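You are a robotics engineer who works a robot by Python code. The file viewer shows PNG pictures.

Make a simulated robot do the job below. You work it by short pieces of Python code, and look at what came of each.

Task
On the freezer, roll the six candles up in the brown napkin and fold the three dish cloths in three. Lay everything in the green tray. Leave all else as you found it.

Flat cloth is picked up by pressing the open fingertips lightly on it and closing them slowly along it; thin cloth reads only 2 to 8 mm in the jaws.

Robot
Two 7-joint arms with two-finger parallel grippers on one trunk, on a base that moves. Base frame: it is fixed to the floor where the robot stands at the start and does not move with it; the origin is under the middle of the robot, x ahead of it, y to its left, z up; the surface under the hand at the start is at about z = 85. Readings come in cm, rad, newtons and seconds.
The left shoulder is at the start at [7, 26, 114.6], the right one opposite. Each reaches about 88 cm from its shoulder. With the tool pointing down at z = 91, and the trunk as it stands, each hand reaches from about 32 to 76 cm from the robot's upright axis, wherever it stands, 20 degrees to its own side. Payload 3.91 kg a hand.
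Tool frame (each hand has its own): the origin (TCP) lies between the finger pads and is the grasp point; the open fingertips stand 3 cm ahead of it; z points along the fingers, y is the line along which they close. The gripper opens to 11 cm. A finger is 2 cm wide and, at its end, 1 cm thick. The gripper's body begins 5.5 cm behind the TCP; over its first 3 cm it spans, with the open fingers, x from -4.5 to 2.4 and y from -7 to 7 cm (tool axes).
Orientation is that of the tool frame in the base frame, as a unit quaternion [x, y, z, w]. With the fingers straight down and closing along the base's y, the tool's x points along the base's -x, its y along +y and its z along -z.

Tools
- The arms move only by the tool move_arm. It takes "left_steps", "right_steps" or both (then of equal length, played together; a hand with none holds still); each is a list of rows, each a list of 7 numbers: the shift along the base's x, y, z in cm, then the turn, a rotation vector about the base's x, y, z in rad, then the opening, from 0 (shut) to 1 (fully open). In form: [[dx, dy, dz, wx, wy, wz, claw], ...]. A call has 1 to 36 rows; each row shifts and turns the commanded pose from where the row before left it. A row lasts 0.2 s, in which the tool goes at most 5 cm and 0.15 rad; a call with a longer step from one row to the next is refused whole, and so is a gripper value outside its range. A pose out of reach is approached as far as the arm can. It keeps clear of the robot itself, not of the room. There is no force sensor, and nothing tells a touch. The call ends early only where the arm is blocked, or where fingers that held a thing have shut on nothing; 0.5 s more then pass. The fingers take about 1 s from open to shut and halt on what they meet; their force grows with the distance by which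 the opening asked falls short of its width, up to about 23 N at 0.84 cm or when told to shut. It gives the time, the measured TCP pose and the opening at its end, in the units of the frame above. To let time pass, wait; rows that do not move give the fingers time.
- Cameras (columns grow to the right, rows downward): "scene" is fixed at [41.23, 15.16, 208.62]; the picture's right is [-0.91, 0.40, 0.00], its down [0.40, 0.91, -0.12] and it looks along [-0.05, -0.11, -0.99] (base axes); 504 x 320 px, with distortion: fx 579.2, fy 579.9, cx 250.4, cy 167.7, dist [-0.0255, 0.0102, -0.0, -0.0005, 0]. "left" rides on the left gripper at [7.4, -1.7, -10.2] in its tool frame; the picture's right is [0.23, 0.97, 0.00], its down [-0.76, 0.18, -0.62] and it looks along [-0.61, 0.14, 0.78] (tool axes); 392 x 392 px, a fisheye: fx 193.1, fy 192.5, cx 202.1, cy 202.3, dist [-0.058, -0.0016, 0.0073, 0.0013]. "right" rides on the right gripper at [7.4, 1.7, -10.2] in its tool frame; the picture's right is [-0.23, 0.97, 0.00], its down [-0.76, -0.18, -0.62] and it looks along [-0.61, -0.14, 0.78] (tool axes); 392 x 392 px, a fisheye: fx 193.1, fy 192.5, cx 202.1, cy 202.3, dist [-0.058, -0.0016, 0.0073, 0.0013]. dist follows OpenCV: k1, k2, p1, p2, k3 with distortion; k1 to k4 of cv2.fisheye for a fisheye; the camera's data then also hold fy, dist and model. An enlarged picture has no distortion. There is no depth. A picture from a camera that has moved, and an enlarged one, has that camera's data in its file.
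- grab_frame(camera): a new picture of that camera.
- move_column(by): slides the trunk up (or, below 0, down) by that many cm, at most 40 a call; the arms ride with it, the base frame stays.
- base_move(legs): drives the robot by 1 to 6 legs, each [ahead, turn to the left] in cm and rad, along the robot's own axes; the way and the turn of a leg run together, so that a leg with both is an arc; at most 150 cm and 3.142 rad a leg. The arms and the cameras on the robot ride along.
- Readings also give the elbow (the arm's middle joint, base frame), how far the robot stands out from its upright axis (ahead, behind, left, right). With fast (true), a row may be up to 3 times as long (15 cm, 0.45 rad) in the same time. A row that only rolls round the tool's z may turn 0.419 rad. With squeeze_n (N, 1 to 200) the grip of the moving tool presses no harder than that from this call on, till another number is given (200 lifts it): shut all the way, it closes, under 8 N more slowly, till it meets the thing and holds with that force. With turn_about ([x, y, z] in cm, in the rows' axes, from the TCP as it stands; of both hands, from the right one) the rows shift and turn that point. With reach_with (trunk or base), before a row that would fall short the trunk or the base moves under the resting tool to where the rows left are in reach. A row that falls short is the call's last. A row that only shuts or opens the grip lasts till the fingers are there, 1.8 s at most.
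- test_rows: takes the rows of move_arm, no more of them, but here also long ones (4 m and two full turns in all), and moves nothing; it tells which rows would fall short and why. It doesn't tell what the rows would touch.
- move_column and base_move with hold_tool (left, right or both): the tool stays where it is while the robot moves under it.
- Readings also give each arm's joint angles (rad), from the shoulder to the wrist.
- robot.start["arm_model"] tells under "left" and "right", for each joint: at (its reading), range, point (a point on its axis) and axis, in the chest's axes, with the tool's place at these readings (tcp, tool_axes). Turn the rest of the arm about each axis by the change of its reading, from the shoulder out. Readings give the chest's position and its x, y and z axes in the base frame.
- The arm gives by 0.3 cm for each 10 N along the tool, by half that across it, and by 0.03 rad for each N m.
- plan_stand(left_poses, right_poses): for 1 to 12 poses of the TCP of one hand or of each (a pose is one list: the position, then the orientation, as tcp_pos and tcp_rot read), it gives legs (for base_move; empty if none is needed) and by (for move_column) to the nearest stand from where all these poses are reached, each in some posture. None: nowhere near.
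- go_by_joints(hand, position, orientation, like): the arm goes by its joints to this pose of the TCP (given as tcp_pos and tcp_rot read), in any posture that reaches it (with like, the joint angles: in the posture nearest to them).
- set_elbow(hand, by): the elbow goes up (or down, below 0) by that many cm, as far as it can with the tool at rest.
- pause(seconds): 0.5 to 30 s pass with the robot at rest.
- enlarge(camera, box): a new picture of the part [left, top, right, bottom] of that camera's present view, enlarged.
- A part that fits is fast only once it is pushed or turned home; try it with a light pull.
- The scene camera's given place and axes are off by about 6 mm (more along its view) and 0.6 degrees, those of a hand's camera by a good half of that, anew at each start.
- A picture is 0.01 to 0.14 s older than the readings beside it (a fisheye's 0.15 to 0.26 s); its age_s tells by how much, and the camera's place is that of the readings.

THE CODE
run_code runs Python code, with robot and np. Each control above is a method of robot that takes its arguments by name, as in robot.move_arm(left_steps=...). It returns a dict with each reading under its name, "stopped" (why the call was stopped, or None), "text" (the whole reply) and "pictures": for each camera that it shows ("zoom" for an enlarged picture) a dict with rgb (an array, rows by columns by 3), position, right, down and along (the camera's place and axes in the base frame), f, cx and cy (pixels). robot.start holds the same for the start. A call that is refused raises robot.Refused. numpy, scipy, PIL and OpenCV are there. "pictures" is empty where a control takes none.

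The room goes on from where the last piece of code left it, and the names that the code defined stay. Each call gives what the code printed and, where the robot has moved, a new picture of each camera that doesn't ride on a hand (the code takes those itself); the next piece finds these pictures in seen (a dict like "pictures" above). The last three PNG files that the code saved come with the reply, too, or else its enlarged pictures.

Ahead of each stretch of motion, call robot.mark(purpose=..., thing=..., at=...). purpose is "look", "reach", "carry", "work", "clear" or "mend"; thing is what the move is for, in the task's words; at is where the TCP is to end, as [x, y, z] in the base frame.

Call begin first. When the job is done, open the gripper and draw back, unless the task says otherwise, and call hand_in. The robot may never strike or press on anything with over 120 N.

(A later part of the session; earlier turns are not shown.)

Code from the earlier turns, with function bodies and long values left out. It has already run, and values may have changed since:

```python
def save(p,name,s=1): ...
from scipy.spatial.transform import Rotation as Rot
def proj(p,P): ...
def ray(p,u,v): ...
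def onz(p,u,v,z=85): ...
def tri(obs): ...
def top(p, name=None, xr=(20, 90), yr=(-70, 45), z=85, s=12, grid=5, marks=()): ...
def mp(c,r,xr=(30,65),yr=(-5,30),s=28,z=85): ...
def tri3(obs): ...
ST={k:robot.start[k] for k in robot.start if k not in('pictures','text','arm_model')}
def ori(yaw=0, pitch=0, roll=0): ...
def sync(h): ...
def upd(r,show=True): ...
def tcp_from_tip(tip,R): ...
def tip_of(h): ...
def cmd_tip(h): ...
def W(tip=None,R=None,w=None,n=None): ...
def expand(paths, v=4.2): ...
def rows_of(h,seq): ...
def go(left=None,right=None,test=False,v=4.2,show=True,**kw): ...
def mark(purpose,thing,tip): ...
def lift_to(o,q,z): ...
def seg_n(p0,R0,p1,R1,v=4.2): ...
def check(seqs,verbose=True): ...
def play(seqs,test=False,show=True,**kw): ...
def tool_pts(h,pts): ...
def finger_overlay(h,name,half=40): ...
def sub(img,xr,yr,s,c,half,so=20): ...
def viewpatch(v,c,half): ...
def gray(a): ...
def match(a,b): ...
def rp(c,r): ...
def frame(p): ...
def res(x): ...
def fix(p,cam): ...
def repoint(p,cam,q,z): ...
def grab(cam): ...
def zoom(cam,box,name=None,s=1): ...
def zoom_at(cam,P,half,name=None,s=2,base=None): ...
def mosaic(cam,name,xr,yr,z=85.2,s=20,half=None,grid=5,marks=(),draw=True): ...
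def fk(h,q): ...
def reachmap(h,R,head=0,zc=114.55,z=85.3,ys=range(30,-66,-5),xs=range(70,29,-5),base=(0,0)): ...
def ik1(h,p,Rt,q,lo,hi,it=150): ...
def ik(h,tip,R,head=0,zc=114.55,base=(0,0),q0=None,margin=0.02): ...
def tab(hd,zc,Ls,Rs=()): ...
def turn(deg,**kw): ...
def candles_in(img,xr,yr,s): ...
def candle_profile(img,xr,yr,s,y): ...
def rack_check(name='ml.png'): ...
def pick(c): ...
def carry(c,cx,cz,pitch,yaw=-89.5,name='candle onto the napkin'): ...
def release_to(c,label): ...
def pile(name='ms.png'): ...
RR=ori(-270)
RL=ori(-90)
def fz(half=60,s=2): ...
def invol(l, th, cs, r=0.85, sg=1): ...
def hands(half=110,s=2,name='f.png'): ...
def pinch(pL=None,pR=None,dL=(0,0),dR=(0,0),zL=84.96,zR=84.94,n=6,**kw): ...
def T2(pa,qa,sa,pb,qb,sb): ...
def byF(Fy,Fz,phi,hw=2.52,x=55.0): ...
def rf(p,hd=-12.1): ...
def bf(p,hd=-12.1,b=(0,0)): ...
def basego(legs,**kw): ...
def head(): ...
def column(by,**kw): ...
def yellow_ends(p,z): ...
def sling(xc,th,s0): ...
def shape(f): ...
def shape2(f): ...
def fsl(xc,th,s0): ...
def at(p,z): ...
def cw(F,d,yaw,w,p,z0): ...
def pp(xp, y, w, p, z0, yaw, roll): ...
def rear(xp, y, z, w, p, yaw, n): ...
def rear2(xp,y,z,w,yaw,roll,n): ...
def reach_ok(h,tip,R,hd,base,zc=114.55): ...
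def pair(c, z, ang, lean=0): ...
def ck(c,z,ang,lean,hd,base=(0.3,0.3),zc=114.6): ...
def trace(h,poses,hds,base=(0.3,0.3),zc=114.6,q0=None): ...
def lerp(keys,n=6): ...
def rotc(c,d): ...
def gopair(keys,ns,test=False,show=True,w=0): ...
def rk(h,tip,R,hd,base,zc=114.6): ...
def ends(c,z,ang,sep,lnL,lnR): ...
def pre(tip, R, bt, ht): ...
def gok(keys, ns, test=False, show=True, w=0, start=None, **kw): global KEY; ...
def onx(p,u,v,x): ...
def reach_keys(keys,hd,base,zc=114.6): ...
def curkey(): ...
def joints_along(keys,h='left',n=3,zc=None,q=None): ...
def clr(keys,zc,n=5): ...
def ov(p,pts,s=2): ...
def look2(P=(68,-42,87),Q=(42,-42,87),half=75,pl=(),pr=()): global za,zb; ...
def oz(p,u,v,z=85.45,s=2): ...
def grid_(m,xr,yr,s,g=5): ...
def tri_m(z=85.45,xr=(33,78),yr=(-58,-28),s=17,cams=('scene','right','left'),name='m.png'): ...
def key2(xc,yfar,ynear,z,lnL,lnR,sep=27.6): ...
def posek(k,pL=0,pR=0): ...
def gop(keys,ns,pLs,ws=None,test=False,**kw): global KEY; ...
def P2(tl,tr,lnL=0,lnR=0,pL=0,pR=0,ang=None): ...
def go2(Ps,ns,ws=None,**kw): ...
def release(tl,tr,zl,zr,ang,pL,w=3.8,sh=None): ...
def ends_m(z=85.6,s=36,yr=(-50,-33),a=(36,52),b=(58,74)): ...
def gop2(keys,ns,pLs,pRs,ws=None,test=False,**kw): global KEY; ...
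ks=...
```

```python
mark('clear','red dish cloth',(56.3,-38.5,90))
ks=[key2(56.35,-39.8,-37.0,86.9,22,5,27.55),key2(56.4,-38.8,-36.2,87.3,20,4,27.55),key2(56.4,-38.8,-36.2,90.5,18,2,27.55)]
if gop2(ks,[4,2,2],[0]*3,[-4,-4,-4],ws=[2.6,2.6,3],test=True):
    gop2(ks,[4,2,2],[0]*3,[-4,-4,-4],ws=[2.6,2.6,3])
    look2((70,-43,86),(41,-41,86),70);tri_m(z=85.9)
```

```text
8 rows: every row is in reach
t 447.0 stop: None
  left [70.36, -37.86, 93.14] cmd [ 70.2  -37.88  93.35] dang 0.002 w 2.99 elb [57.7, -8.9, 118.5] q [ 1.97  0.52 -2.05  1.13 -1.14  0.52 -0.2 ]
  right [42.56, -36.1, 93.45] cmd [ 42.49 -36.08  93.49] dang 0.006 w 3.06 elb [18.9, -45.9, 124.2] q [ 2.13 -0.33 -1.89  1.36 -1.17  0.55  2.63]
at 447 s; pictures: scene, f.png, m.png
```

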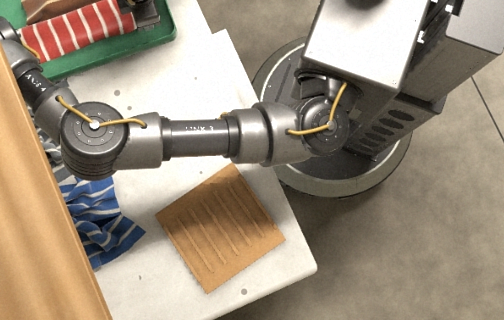

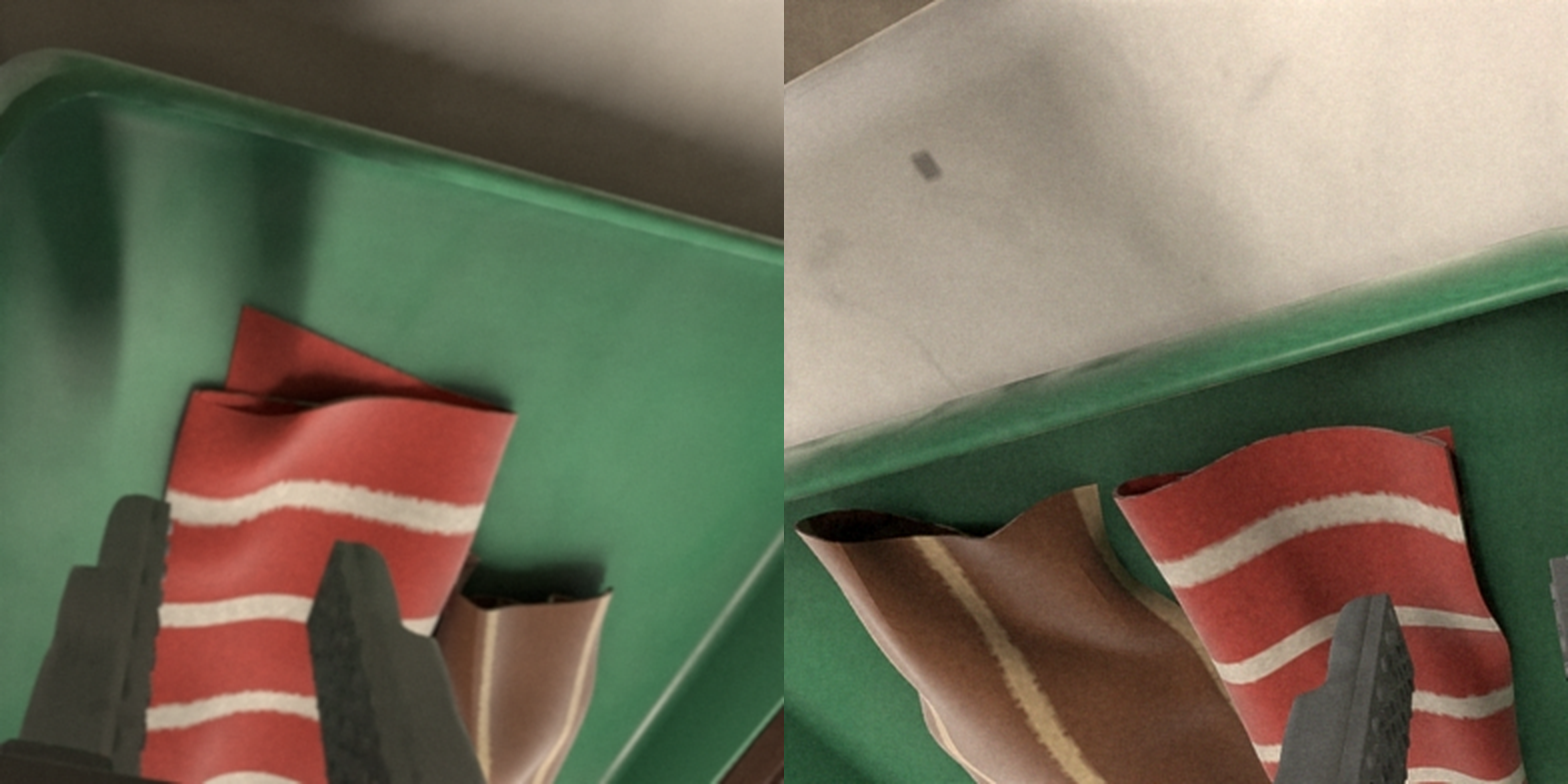

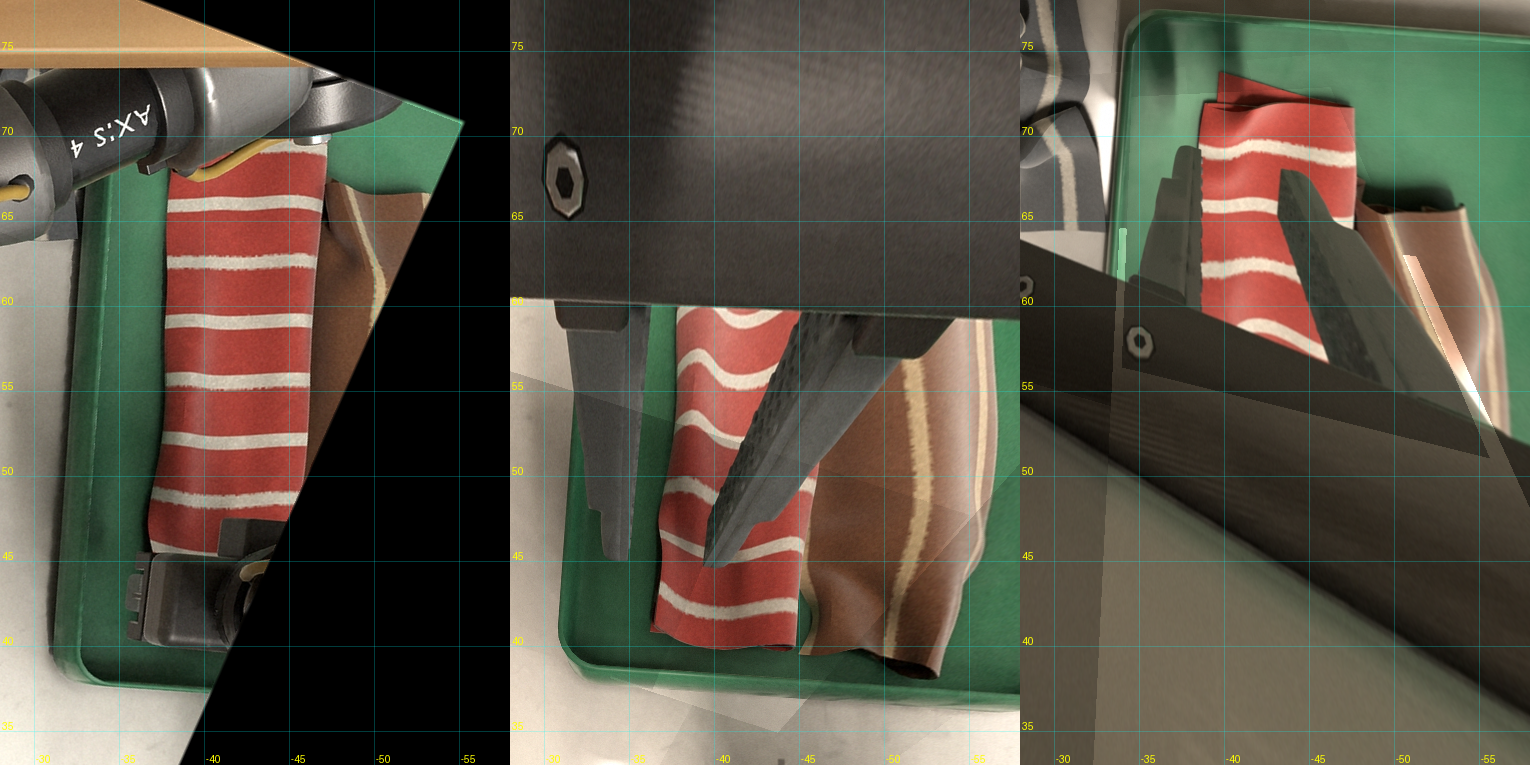

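```python
b=ST['chest position'];print(b,head())
for hd in (-9,-6,-3):
    print(hd,rk('left',(65.2,-15.6,85.0),RL,hd,b[:2],b[2]),rk('right',(66.4,-30.3,85.0),RR,hd,b[:2],b[2]),rk('left',(65.2,-15.6,89),RL,hd,b[:2],b[2]),rk('right',(66.4,-30.3,89),RR,hd,b[:2],b[2]))
for hd in (2,5,8):
    print(hd,rk('left',(62.5,3.7,85.0),RL,hd,b[:2],b[2]),rk('right',(65.3,-10.1,85.0),RR,hd,b[:2],b[2]))
mosaic('left','m.png',(55,85),(-38,-8),z=85.2,s=28)
```

```text
[0.13, -12.22, 106.49] -44.27477570094075
-9 0.0 0.0 0.0 0.5
-6 0.0 0.0 0.0 0.0
-3 0.0 0.0 0.0 0.0
2 0.0 0.0
5 0.0 0.0
8 0.0 0.0
at 447 s; pictures: m.png
```

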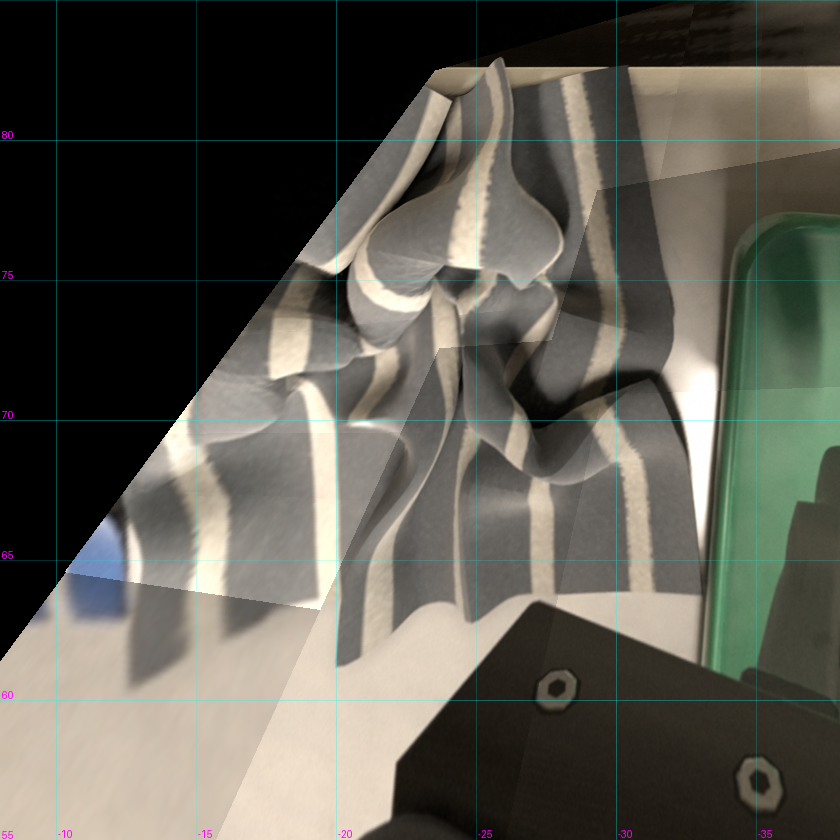

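```python
bt=ST['chest position'][:2]
pl_=pre((64.6,-15.6,93.5),RL,bt,-6);pr_=pre((65.6,-30.2,93.5),RR,bt,-6)
print(pl_[0],pr_[0])
tl,tr=cmd_tip('left'),cmd_tip('right')
L=[W(tl+(pl_[0]-tl)*.15+[0,0,2.5],None,None,1),W(pl_[0],pl_[1],4,9)];R_=[W(tr+(pr_[0]-tr)*.15+[0,0,2.5],None,None,1),W(pr_[0],pr_[1],4,9)]
print(go(L,R_,test=True))
```

```text
[ 48.64843357 -54.80834234  93.5       ] [ 40.38975397 -66.88949341  93.5       ]
11 rows: every row is in reach
True
at 447 s; pictures: scene
```

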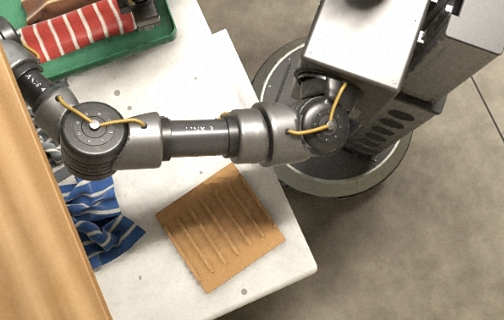

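```python
for pl_,pr_ in (((58,-22,93),(52,-38,93)),((58,-22,93),(49,-40,93)),((58,-24,93),(52,-42,93))):
    L=[W(tl+(np.array(pl_)-tl)*.15+[0,0,2],None,None,1),W(pl_,RL,4,11)];R_=[W(tr+(np.array(pr_)-tr)*.15+[0,0,2],None,None,1),W(pr_,RR,4,11)]
    print(pl_,pr_,go(L,R_,test=True),rk('left',pl_,RL,-6,bt,106.5),rk('right',pr_,RR,-6,bt,106.5))
```

```text
14 rows: right hand would fall short: row 3, 4, 5, 6, 7, 8, 9, 10, 11, 12, 13, 14 (row 3: the arm would meet the robot's body; short by 0.6 cm and 0.122 rad; no clear posture reaches the last pose from here; it does with the tool turned by [0.0, -0.524, 0.0] rad about the base axes; with reach_with the robot looks for a place from which the rows are in reach)
(58, -22, 93) (52, -38, 93) False 0.0 0.0
14 rows: right hand would fall short: row 6, 7, 8, 9, 10, 11, 12, 13, 14 (row 6: the arm would meet the robot's body; short by 0.5 cm and 0.122 rad; no clear posture reaches the last pose from here; it does with the base 10.0 cm ahead and 0.0 to the left and the trunk moved by 15.0; it does with the tool turned by [0.0, -0.262, 0.0] rad about the base axes; with reach_with the robot looks for a place from which the rows are in reach)
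(58, -22, 93) (49, -40, 93) False 0.0 0.0
14 rows: right hand would fall short: row 4, 5, 6, 7, 8, 9, 10, 11, 12, 13, 14 (row 4: the arm would meet the robot's body; short by 0.7 cm and 0.122 rad; no clear posture reaches the last pose from here; it does with the base 20.0 cm ahead and 0.0 to the left and the trunk moved by 15.0; it does with the tool turned by [0.0, -0.262, 0.0] rad about the base axes; with reach_with the robot looks for a place from which the rows are in reach)
(58, -24, 93) (52, -42, 93) False 0.0 0.0
at 447 s; pictures: scene
```

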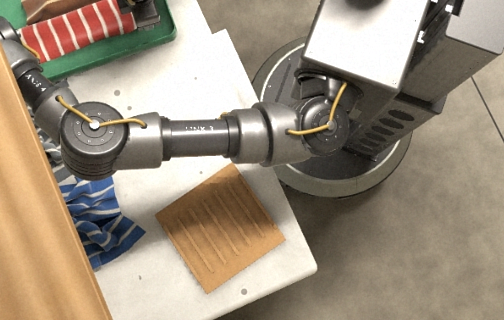

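```python
pl_=(59,-21,92);pr_=(43,-37.5,92.5)
L=[W(tl+(np.array(pl_)-tl)*.12+[0,0,1.5],None,None,1),W(pl_,RL,3.8,11)];R_=[W(tr+[0,0,1.5],None,None,1),W(pr_,ori(-335,-4),3.8,11)]
if go(L,R_,test=True):
    mark('reach','grey dish cloth',(65.2,-15.6,87))
    go(L,R_)
    basego([[0,-6-head()]],hold_tool='both');print(tip_of('left'),tip_of('right'))
    mosaic('scene','m.png',(50,76),(-38,10),z=85.2,s=26)
```

```text
14 rows: every row is in reach
t 450.3 stop: None
  left [59.17, -20.94, 94.83] cmd [ 59. -21.  95.] dang 0.004 w 3.6 elb [56.4, 3.0, 124.8] q [ 2.31  0.76 -2.21  1.92 -1.31  0.46  1.83]
  right [42.81, -37.51, 95.44] cmd [ 42.79 -37.5   95.49] dang 0.003 w 3.64 elb [17.5, -46.1, 126.4] q [ 2.2  -0.3  -1.97  1.36 -1.04  0.65  2.11]
base [-0.1, -12.09, -0.102] None [0.05, -12.28, 106.55] -6.06
[ 59.09995199 -21.11302715  91.80004801] [ 42.9954402  -37.65502467  92.51708001]
at 457 s; pictures: scene, m.png
```

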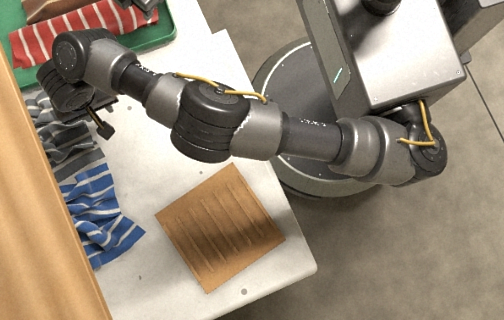

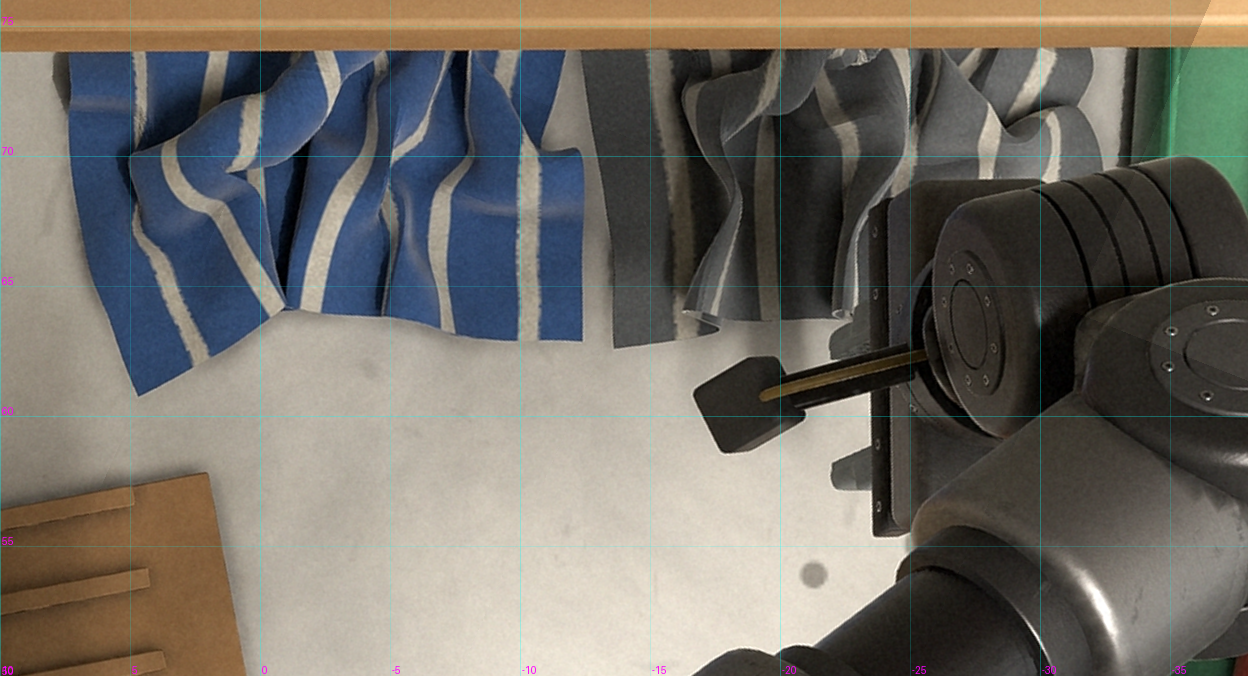

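```python
L=[W((64.6,-15.4,90.5),RL,3.8,7),W((65.2,-15.0,87.3),RL,3.8,2)];R_=[W((63.5,-30.6,91.5),RR,3.8,7),W((66.3,-30.4,87.3),RR,3.8,2)]
if go(L,R_,test=True):
    go(L,R_)
    s=44
    m1=grid_(mosaic('left',None,(59,73),(-22,-8),z=85.15,s=s,half=35,draw=False),(59,73),(-22,-8),s,1)
    m2=grid_(mosaic('right',None,(59,73),(-38,-24),z=85.15,s=s,half=35,draw=False),(59,73),(-38,-24),s,1)
    save(np.hstack([m1,m2]),'m.png');print(tip_of('left'),tip_of('right'))
```

```text
11 rows: every row is in reach
t 459.2 stop: None
  left [65.16, -14.87, 90.31] cmd [ 65.2 -15.   90.3] dang 0.003 w 3.6 elb [42.9, -1.1, 118.8] q [ 1.97 -0.22 -2.41  0.85 -1.08  0.89  1.23]
  right [66.24, -30.36, 90.32] cmd [ 66.3 -30.4  90.3] dang 0.003 w 3.64 elb [40.4, -35.5, 117.7] q [ 1.94 -0.14 -2.45  0.76 -1.13  0.91  0.84]
[ 65.15576273 -14.86575073  87.310006  ] [ 66.24       -30.35151345  87.320012  ]
at 459 s; pictures: scene, m.png
```

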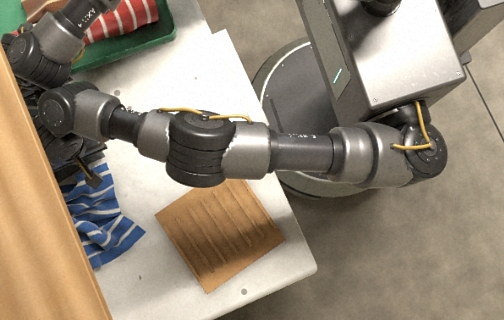

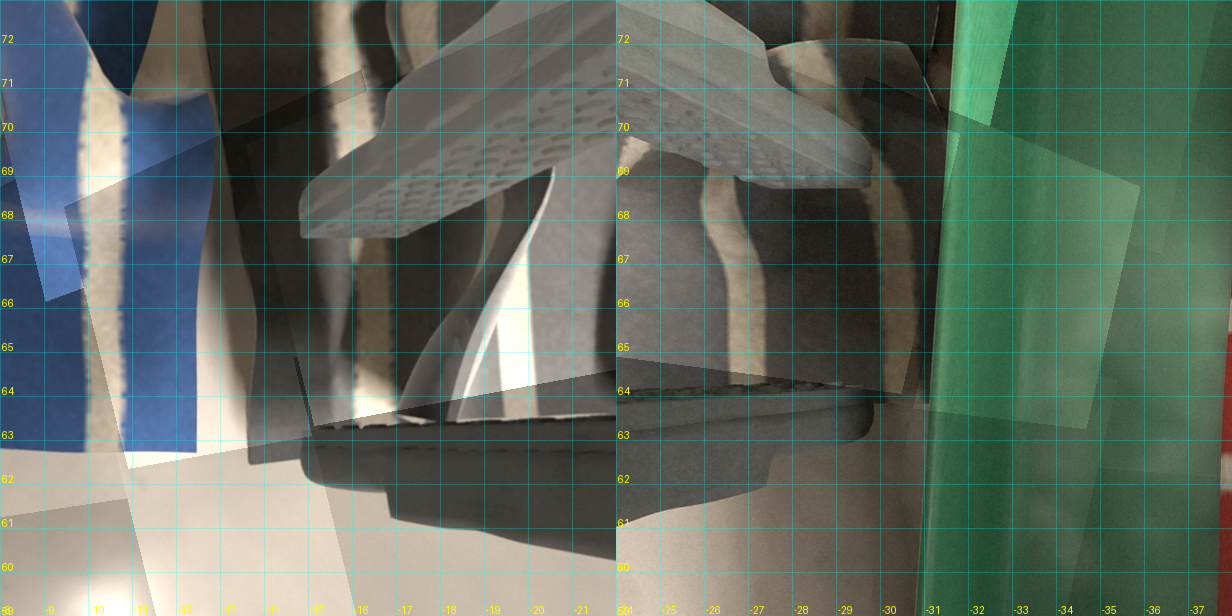

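```python
go([W(None,None,4.2,1)],[W(None,None,4.2,1)],show=False) if False else None
def pinch2(A,B,w=4.2,dA=(0,0),dB=(0,0),zL=85.02,zR=85.02,n=8):
    f=lambda p,z,d:[W([p[0],p[1],z+.7],None,w,1),W([p[0],p[1],z],None,w,1),W(None,None,w,1),W([p[0]+d[0],p[1]+d[1],z],None,0,n),W(None,None,0,1)]
    r=go(f(A,zL,dA),f(B,zR,dB));print(tip_of('left'),tip_of('right'));return r
pinch2((65.3,-15.2),(66.5,-30.4),4.2,(0.3,0),(0.3,0))
hands(90)
```

```text
t 464.7 stop: None
  left [65.58, -15.16, 88.21] cmd [ 65.6  -15.2   88.02] dang 0.007 w 0.25 elb [43.3, -1.6, 117.1] q [ 1.93 -0.24 -2.42  0.81 -1.06  0.88  1.23]
  right [66.79, -30.38, 88.3] cmd [ 66.8  -30.4   88.02] dang 0.006 w 0.25 elb [40.8, -35.0, 116.0] q [ 1.89 -0.15 -2.47  0.72 -1.11  0.9   0.84]
[ 65.56725832 -15.16420722  85.21003001] [ 66.80695496 -30.38849246  85.30005993]
at 465 s; pictures: scene, f.png
```

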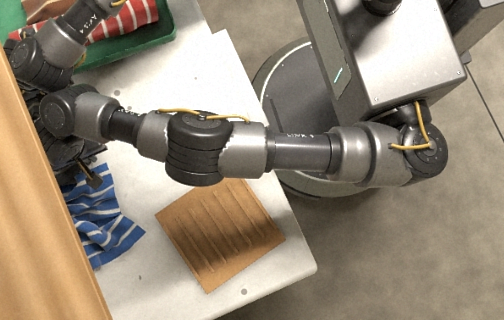

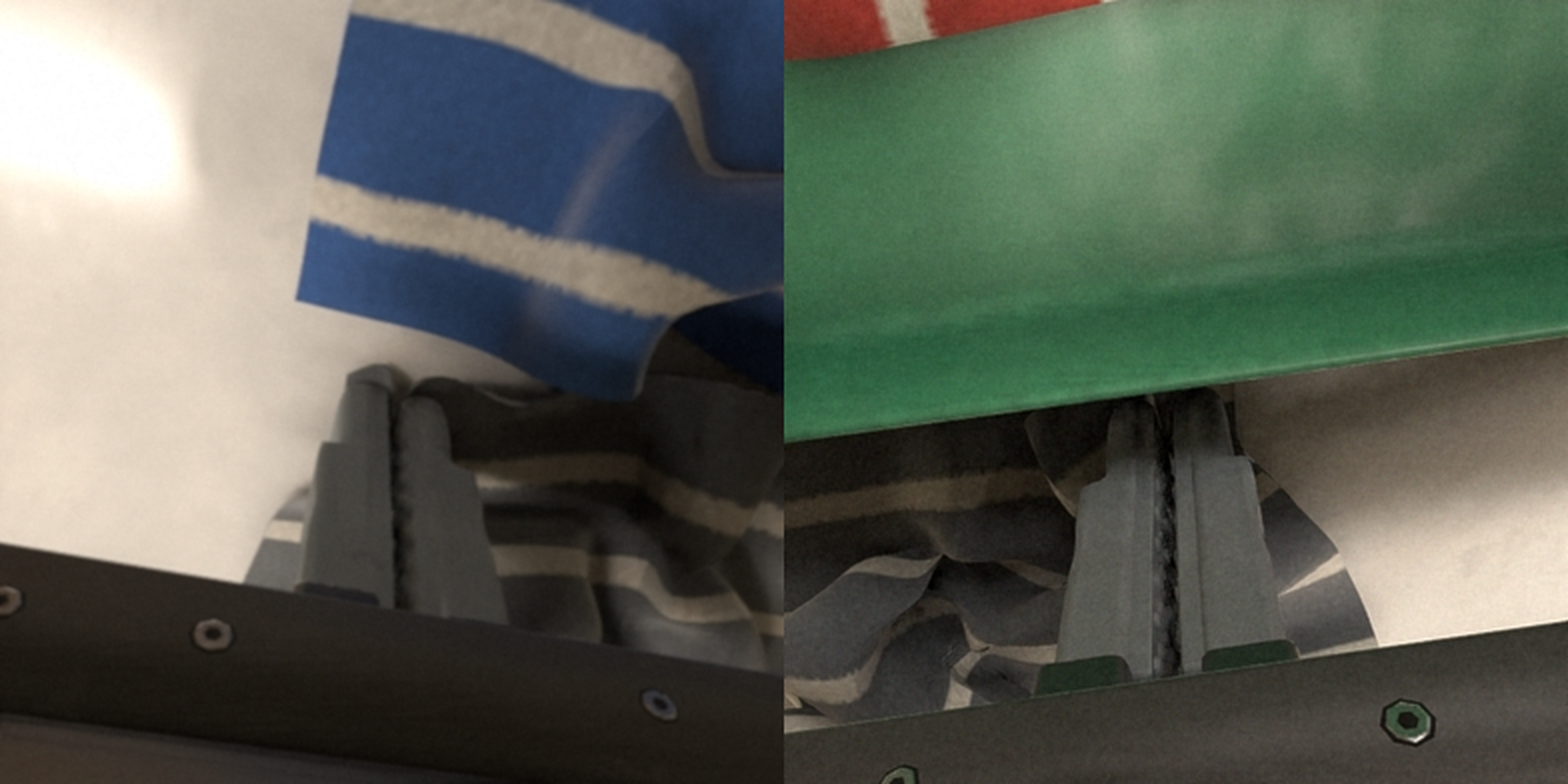

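```python
mark('work','grey dish cloth',(42,-16,86))
def k3(x,yl,yr,z,ln=0): return (x,(yl+yr)/2,z,90,yl-yr,ln,ln)
L=[W((63.5,-15.0,89.5),RL,0,2),W((58,-10,96),ends((0,0),0,90,1,8,8)[0][1],0,3),W((54,-1.6,100),ends((0,0),0,90,1,10,10)[0][1],0,4)]
R_=[W((64.5,-29.8,89.5),RR,0,2),W((58,-29.4,96),ends((0,0),0,90,1,8,8)[1][1],0,3),W((54,-29.2,100),ends((0,0),0,90,1,10,10)[1][1],0,4)]
if go(L,R_,test=True):
    go(L,R_);KEY=curkey();print(KEY)
    a=grab('left');b=grab('right');save(np.hstack([a['rgb'],b['rgb']]),'f.png',2)
    mosaic('scene','m.png',(35,76),(-38,10),z=85.2,s=20)
```

```text
9 rows: every row is in reach
t 467.5 stop: None
  left [53.48, -1.49, 102.96] cmd [ 53.48  -1.6  102.95] dang 0.008 w 0.25 elb [37.1, 20.1, 131.8] q [ 2.37  0.34 -2.03  1.83 -1.21  0.51  1.54]
  right [53.48, -29.14, 103.0] cmd [ 53.48 -29.2  102.95] dang 0.006 w 0.25 elb [32.1, -47.2, 131.0] q [ 2.31  0.22 -2.01  1.65 -1.21  0.53  1.31]
[ 54.  -15.4 100.   90.   27.6  10.   10. ]
at 468 s; pictures: scene, f.png, m.png
```

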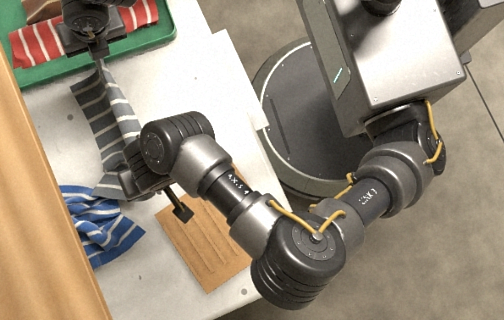

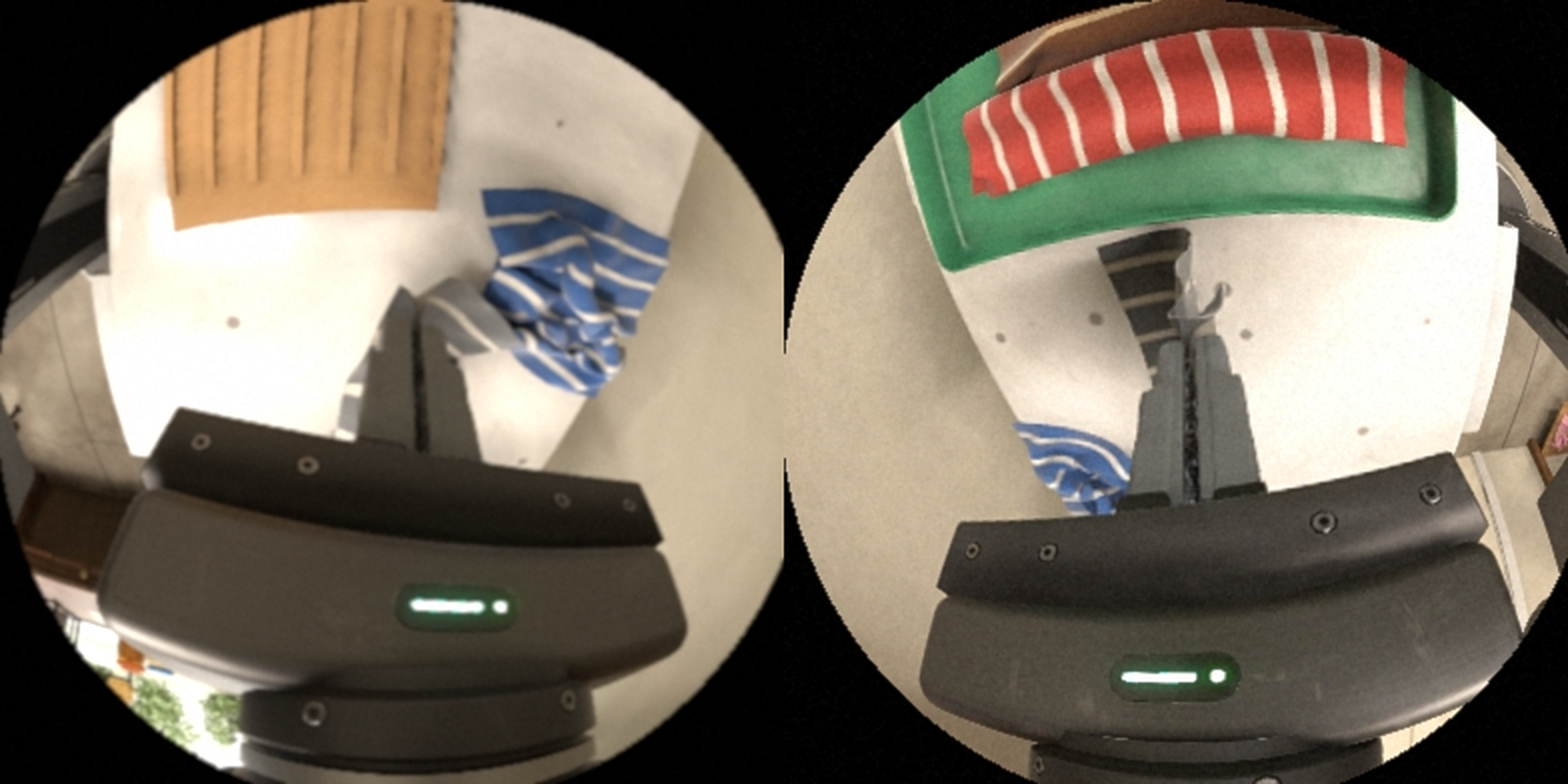

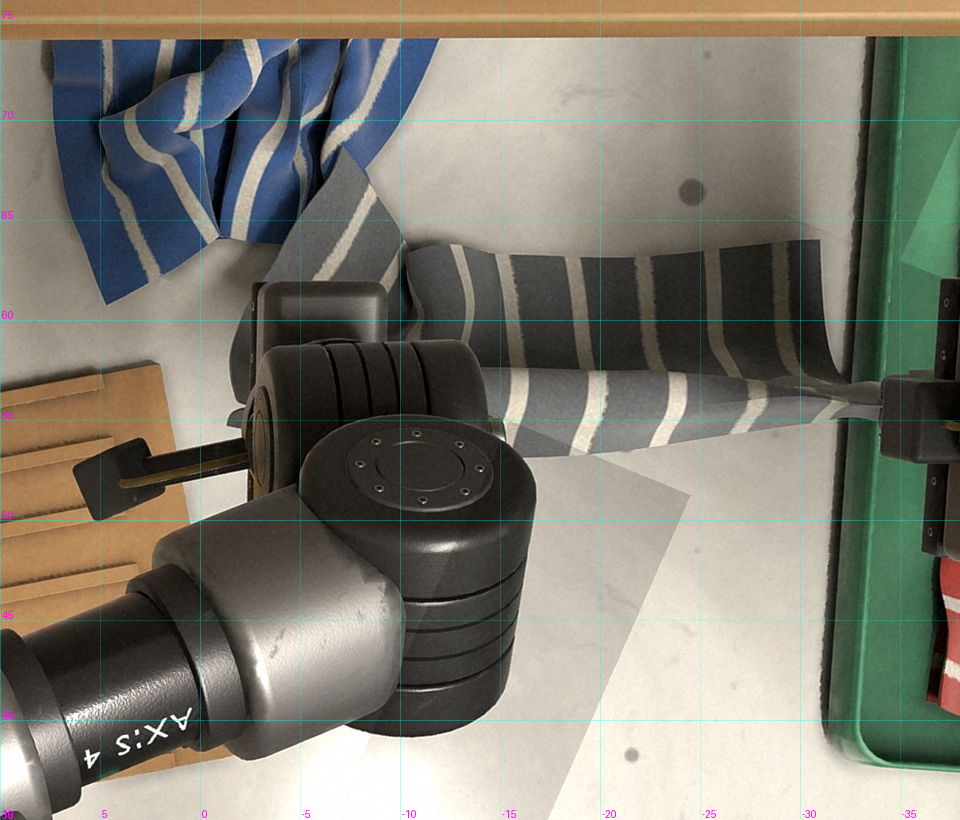

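```python
ks=[k3(47,-2.2,-29.1,94.5,6),k3(41.0,-3.2,-28.8,88.6,0),k3(41.0,-3.2,-28.8,87.6,0),k3(42.6,-3.2,-28.8,85.8,0)]
if gok(ks,[3,3,1,2],test=True,start=KEY):
    gok(ks,[3,3,1,2],start=KEY)
    hands(100)
    mosaic('scene','m.png',(33,76),(-38,10),z=85.2,s=20)
```

```text
9 rows: every row is in reach
t 469.8 stop: None
  left [42.68, -3.12, 88.84] cmd [42.6 -3.2 88.8] dang 0.004 w 0.25 elb [42.4, 18.9, 125.0] q [ 2.13  0.33 -1.99  2.21 -1.08  0.29  1.95]
  right [42.59, -28.85, 88.82] cmd [ 42.6 -28.8  88.8] dang 0.005 w 0.25 elb [36.0, -50.5, 123.9] q [ 2.09  0.29 -1.97  2.09 -1.12  0.31  1.67]
at 470 s; pictures: scene, f.png, m.png
```

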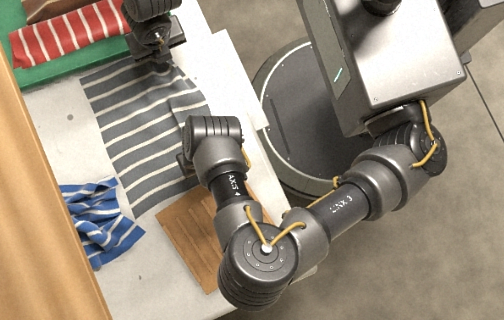

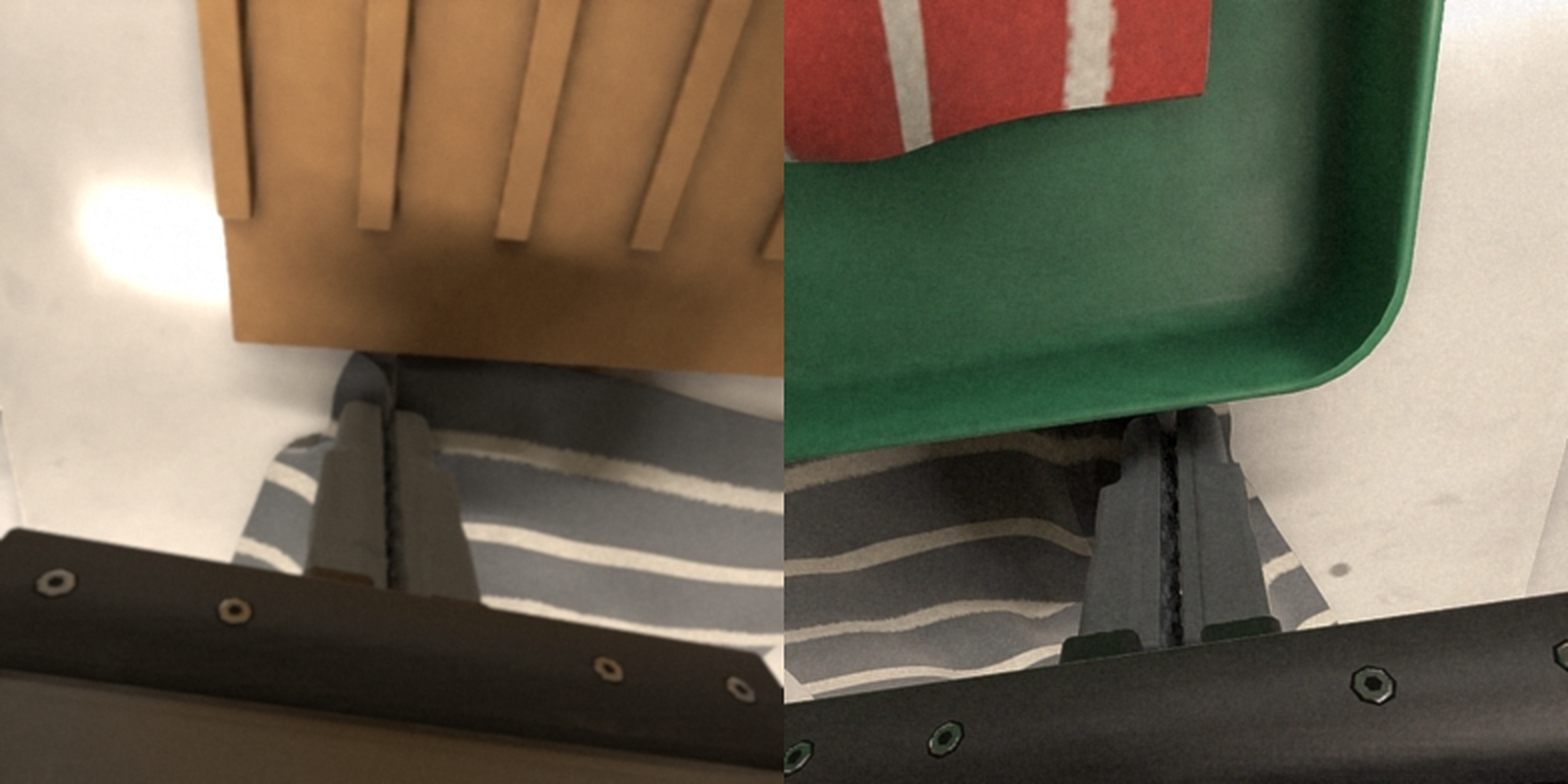

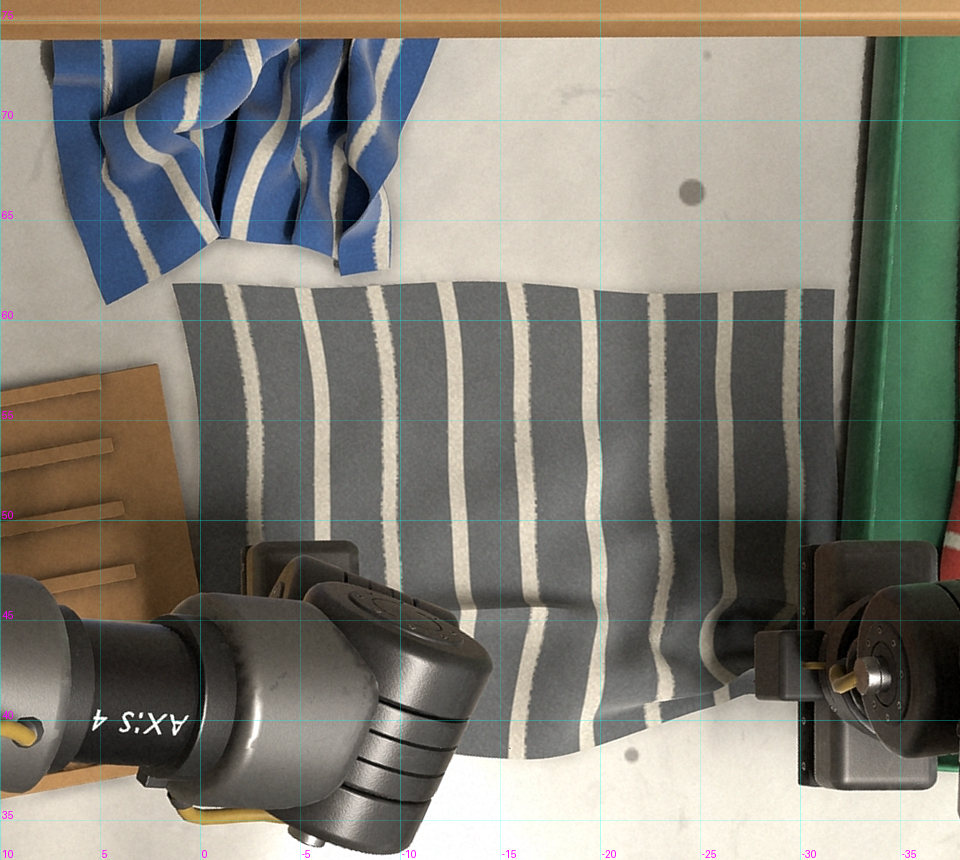

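```python
L=[W((42.6,-3.2,85.08),None,0,1),W((40.55,-3.2,85.08),None,4.1,6),W((40.55,-3.2,87.3),None,4.1,1),W((45.8,-2.6,87.3),None,4.3,2)]
R_=[W((42.6,-28.8,85.08),None,0,1),W((40.55,-28.8,85.08),None,4.1,6),W((40.55,-28.8,87.3),None,4.1,1),W((45.8,-29.2,87.3),None,4.3,2)]
go(L,R_)
s=36
m1=grid_(mosaic('left',None,(34,54),(-12,5),z=85.15,s=s,half=35,draw=False),(34,54),(-12,5),s,1)
m2=grid_(mosaic('right',None,(34,54),(-37,-20),z=85.15,s=s,half=35,draw=False),(34,54),(-37,-20),s,1)
save(np.hstack([m1,m2]),'f.png')
mosaic('scene','m.png',(33,66),(-36,6),z=85.2,s=24)
```

```text
t 472.9 stop: None
  left [45.86, -2.53, 90.32] cmd [45.8 -2.6 90.3] dang 0.002 w 4.14 elb [41.9, 19.7, 125.6] q [ 2.15  0.35 -2.02  2.1  -1.09  0.35  1.83]
  right [45.86, -29.18, 90.35] cmd [ 45.8 -29.2  90.3] dang 0.005 w 4.43 elb [35.9, -50.1, 124.2] q [ 2.1   0.28 -1.98  1.96 -1.15  0.38  1.54]
at 473 s; pictures: scene, f.png, m.png
```

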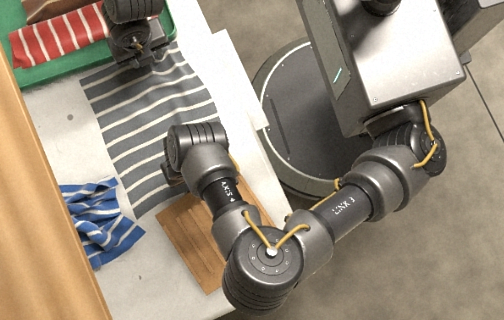

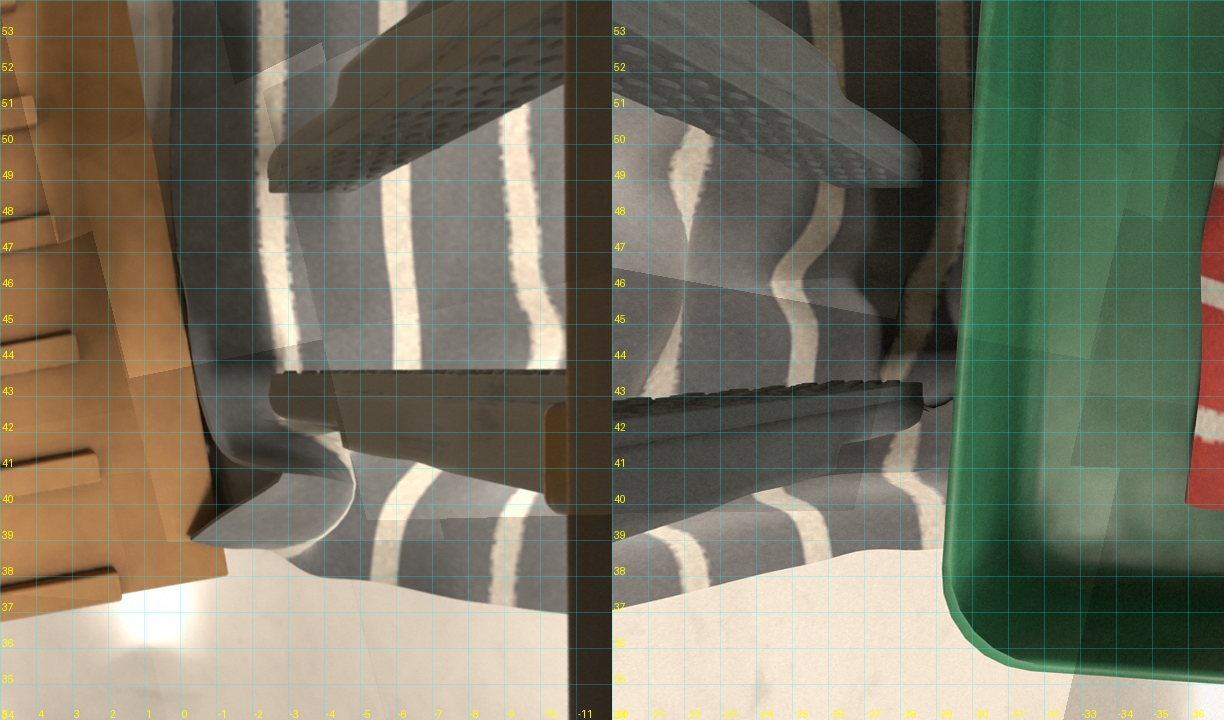

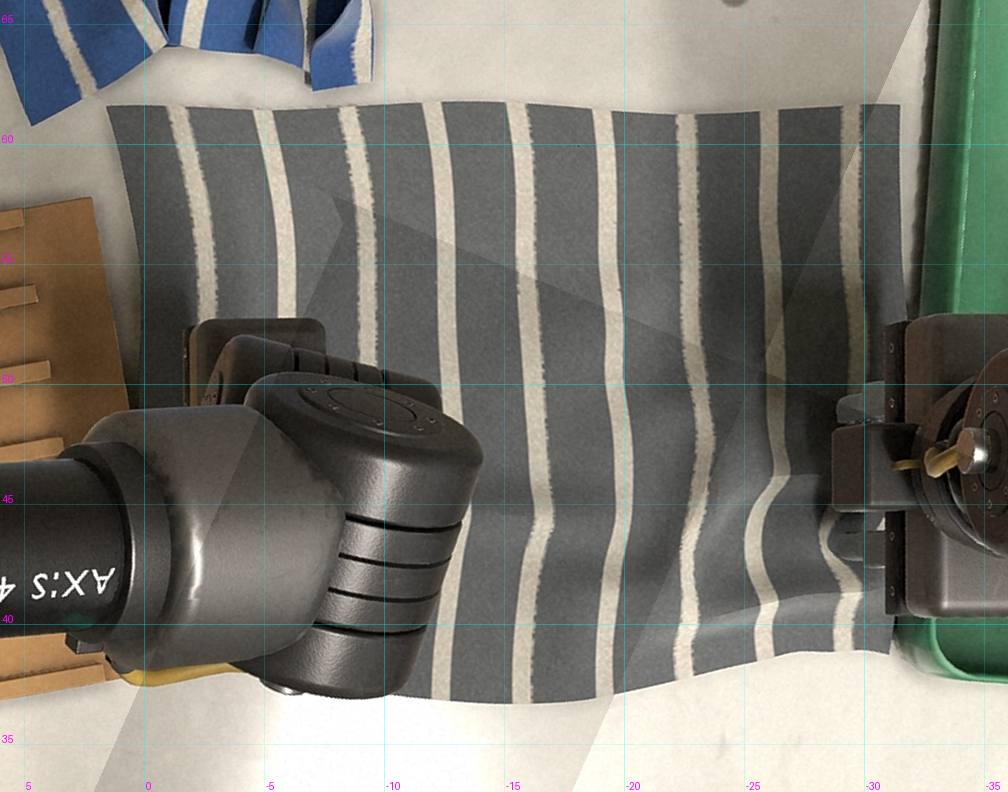

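```python
pinch2((44.8,-2.5),(45.1,-29.1),3.9,zL=85.04,zR=85.04)
hands(100)
```

```text
t 477.3 stop: None
  left [44.76, -2.45, 88.2] cmd [44.8  -2.5  88.04] dang 0.005 w 0.22 elb [42.7, 19.5, 124.2] q [ 2.11  0.34 -2.03  2.14 -1.08  0.3   1.86]
  right [45.03, -29.07, 88.26] cmd [ 45.1  -29.1   88.04] dang 0.007 w 0.22 elb [36.5, -49.9, 123.2] q [ 2.07  0.28 -2.    1.99 -1.12  0.33  1.58]
[44.75573874 -2.43727625 85.20003001] [ 45.01725832 -29.07420722  85.26003001]
at 477 s; pictures: scene, f.png
```

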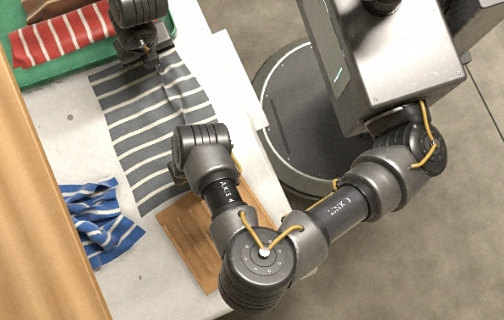

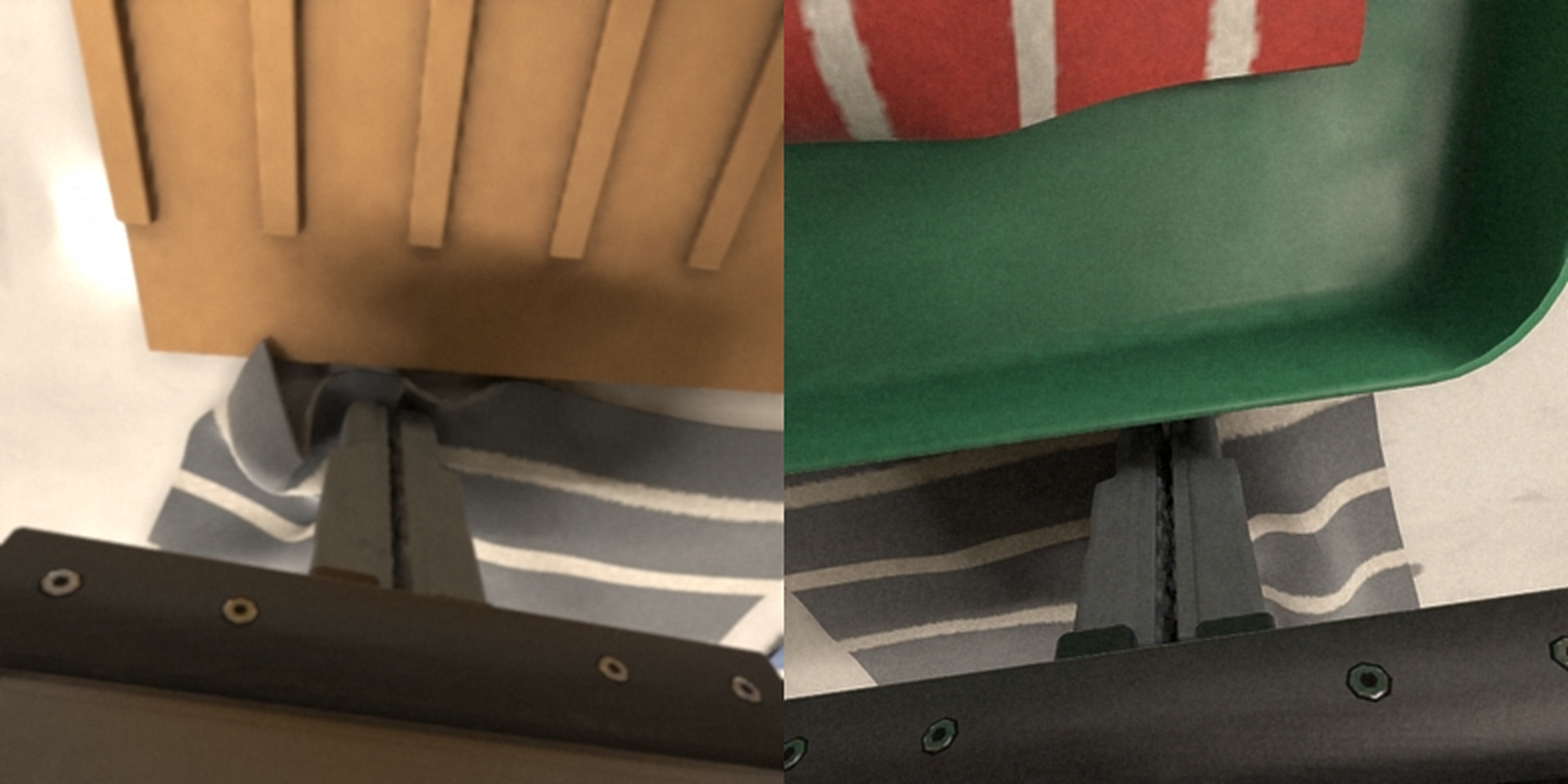

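```python
def sim_path(keys,hds,n=4,h='left',q=None):
    b=np.array(ST['chest position'],float);q=np.array(ST[h+'_joint angles'] if q is None else q,float);out=[]
    kk=[np.r_[k,hd] for k,hd in zip(keys,hds)]
    for k in lerp(kk,n):
        t,R=ends(k[:2],*k[2:7])[0 if h=='left' else 1]
        e,q=ik(h,t,R,k[7],b[2],b[:2],q0=q);x,Rm,P,Ax=fk(h,q);Pw=Rot.from_euler('z',k[7],degrees=True).apply(P)+b
        D=lambda p:np.hypot(max(59.7-p[0],0),max(138-p[2],0))
        out.append((round(e,1),Pw[3].round(0).tolist(),round(D(Pw[3]),1),round(D(Pw[5]),1)))
    return out
def rotkey(k,d):
    b=np.array(ST['chest position'][:2]);c=b+Rot.from_euler('z',d,degrees=True).apply([k[0]-b[0],k[1]-b[1],0])[:2]
    return np.array([c[0],c[1],k[2],k[3]+d,*k[4:]])
Kn=curkey();Ku=np.array((52,-12,107,72,28.1,34,5));Kt=rotkey(Ku,-44.3-head());Ke=np.array((55.6,-35.0,105.5,-3,28.1,30,-14))
print(Kt.round(1))
for o in sim_path([Kn,Ku,rotkey(Ku,-19),Kt,Ke],[head(),head(),head()-19,-44.3,-44.3]): print(o)
print([o[0] for o in sim_path([Kn,Ku,rotkey(Ku,-19),Kt,Ke],[head(),head(),head()-19,-44.3,-44.3],h='right')])
```

```text
[ 41.  -44.2 107.   33.8  28.1  34.    5. ]
(np.float64(0.0), [40.0, 21.0, 128.0], np.float64(22.2), np.float64(29.9))
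(np.float64(0.0), [37.0, 23.0, 131.0], np.float64(23.8), np.float64(26.1))
(np.float64(0.0), [35.0, 26.0, 132.0], np.float64(25.9), np.float64(22.7))
(np.float64(0.0), [32.0, 29.0, 132.0], np.float64(27.8), np.float64(19.7))
(np.float64(0.0), [35.0, 26.0, 133.0], np.float64(24.8), np.float64(19.2))
(np.float64(0.0), [38.0, 23.0, 133.0], np.float64(21.9), np.float64(18.6))
(np.float64(0.0), [41.0, 20.0, 133.0], np.float64(19.2), np.float64(18.0))
(np.float64(0.0), [44.0, 16.0, 132.0], np.float64(16.7), np.float64(17.4))
(np.float64(0.0), [46.0, 12.0, 133.0], np.float64(14.7), np.float64(17.7))
(np.float64(0.0), [48.0, 8.0, 133.0], np.float64(13.0), np.float64(18.1))
(np.float64(0.0), [49.0, 4.0, 133.0], np.float64(11.5), np.float64(18.5))
(np.float64(0.0), [51.0, -0.0, 132.0], np.float64(10.5), np.float64(18.8))
(np.float64(0.0), [53.0, 2.0, 130.0], np.float64(10.5), np.float64(14.8))
(np.float64(0.0), [54.0, 3.0, 128.0], np.float64(11.3), np.float64(13.1))
(np.float64(0.0), [55.0, 2.0, 127.0], np.float64(11.8), np.float64(13.3))
(np.float64(0.0), [55.0, -1.0, 127.0], np.float64(12.0), np.float64(13.4))
[np.float64(0.0), np.float64(0.0), np.float64(0.0), np.float64(0.0), np.float64(0.0), np.float64(0.0), np.float64(0.0), np.float64(0.0), np.float64(0.0), np.float64(0.0), np.float64(0.0), np.float64(0.0), np.float64(0.0), np.float64(0.0), np.float64(0.0), np.float64(0.0)]
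at 477 s; pictures: none, as the robot has not moved
```

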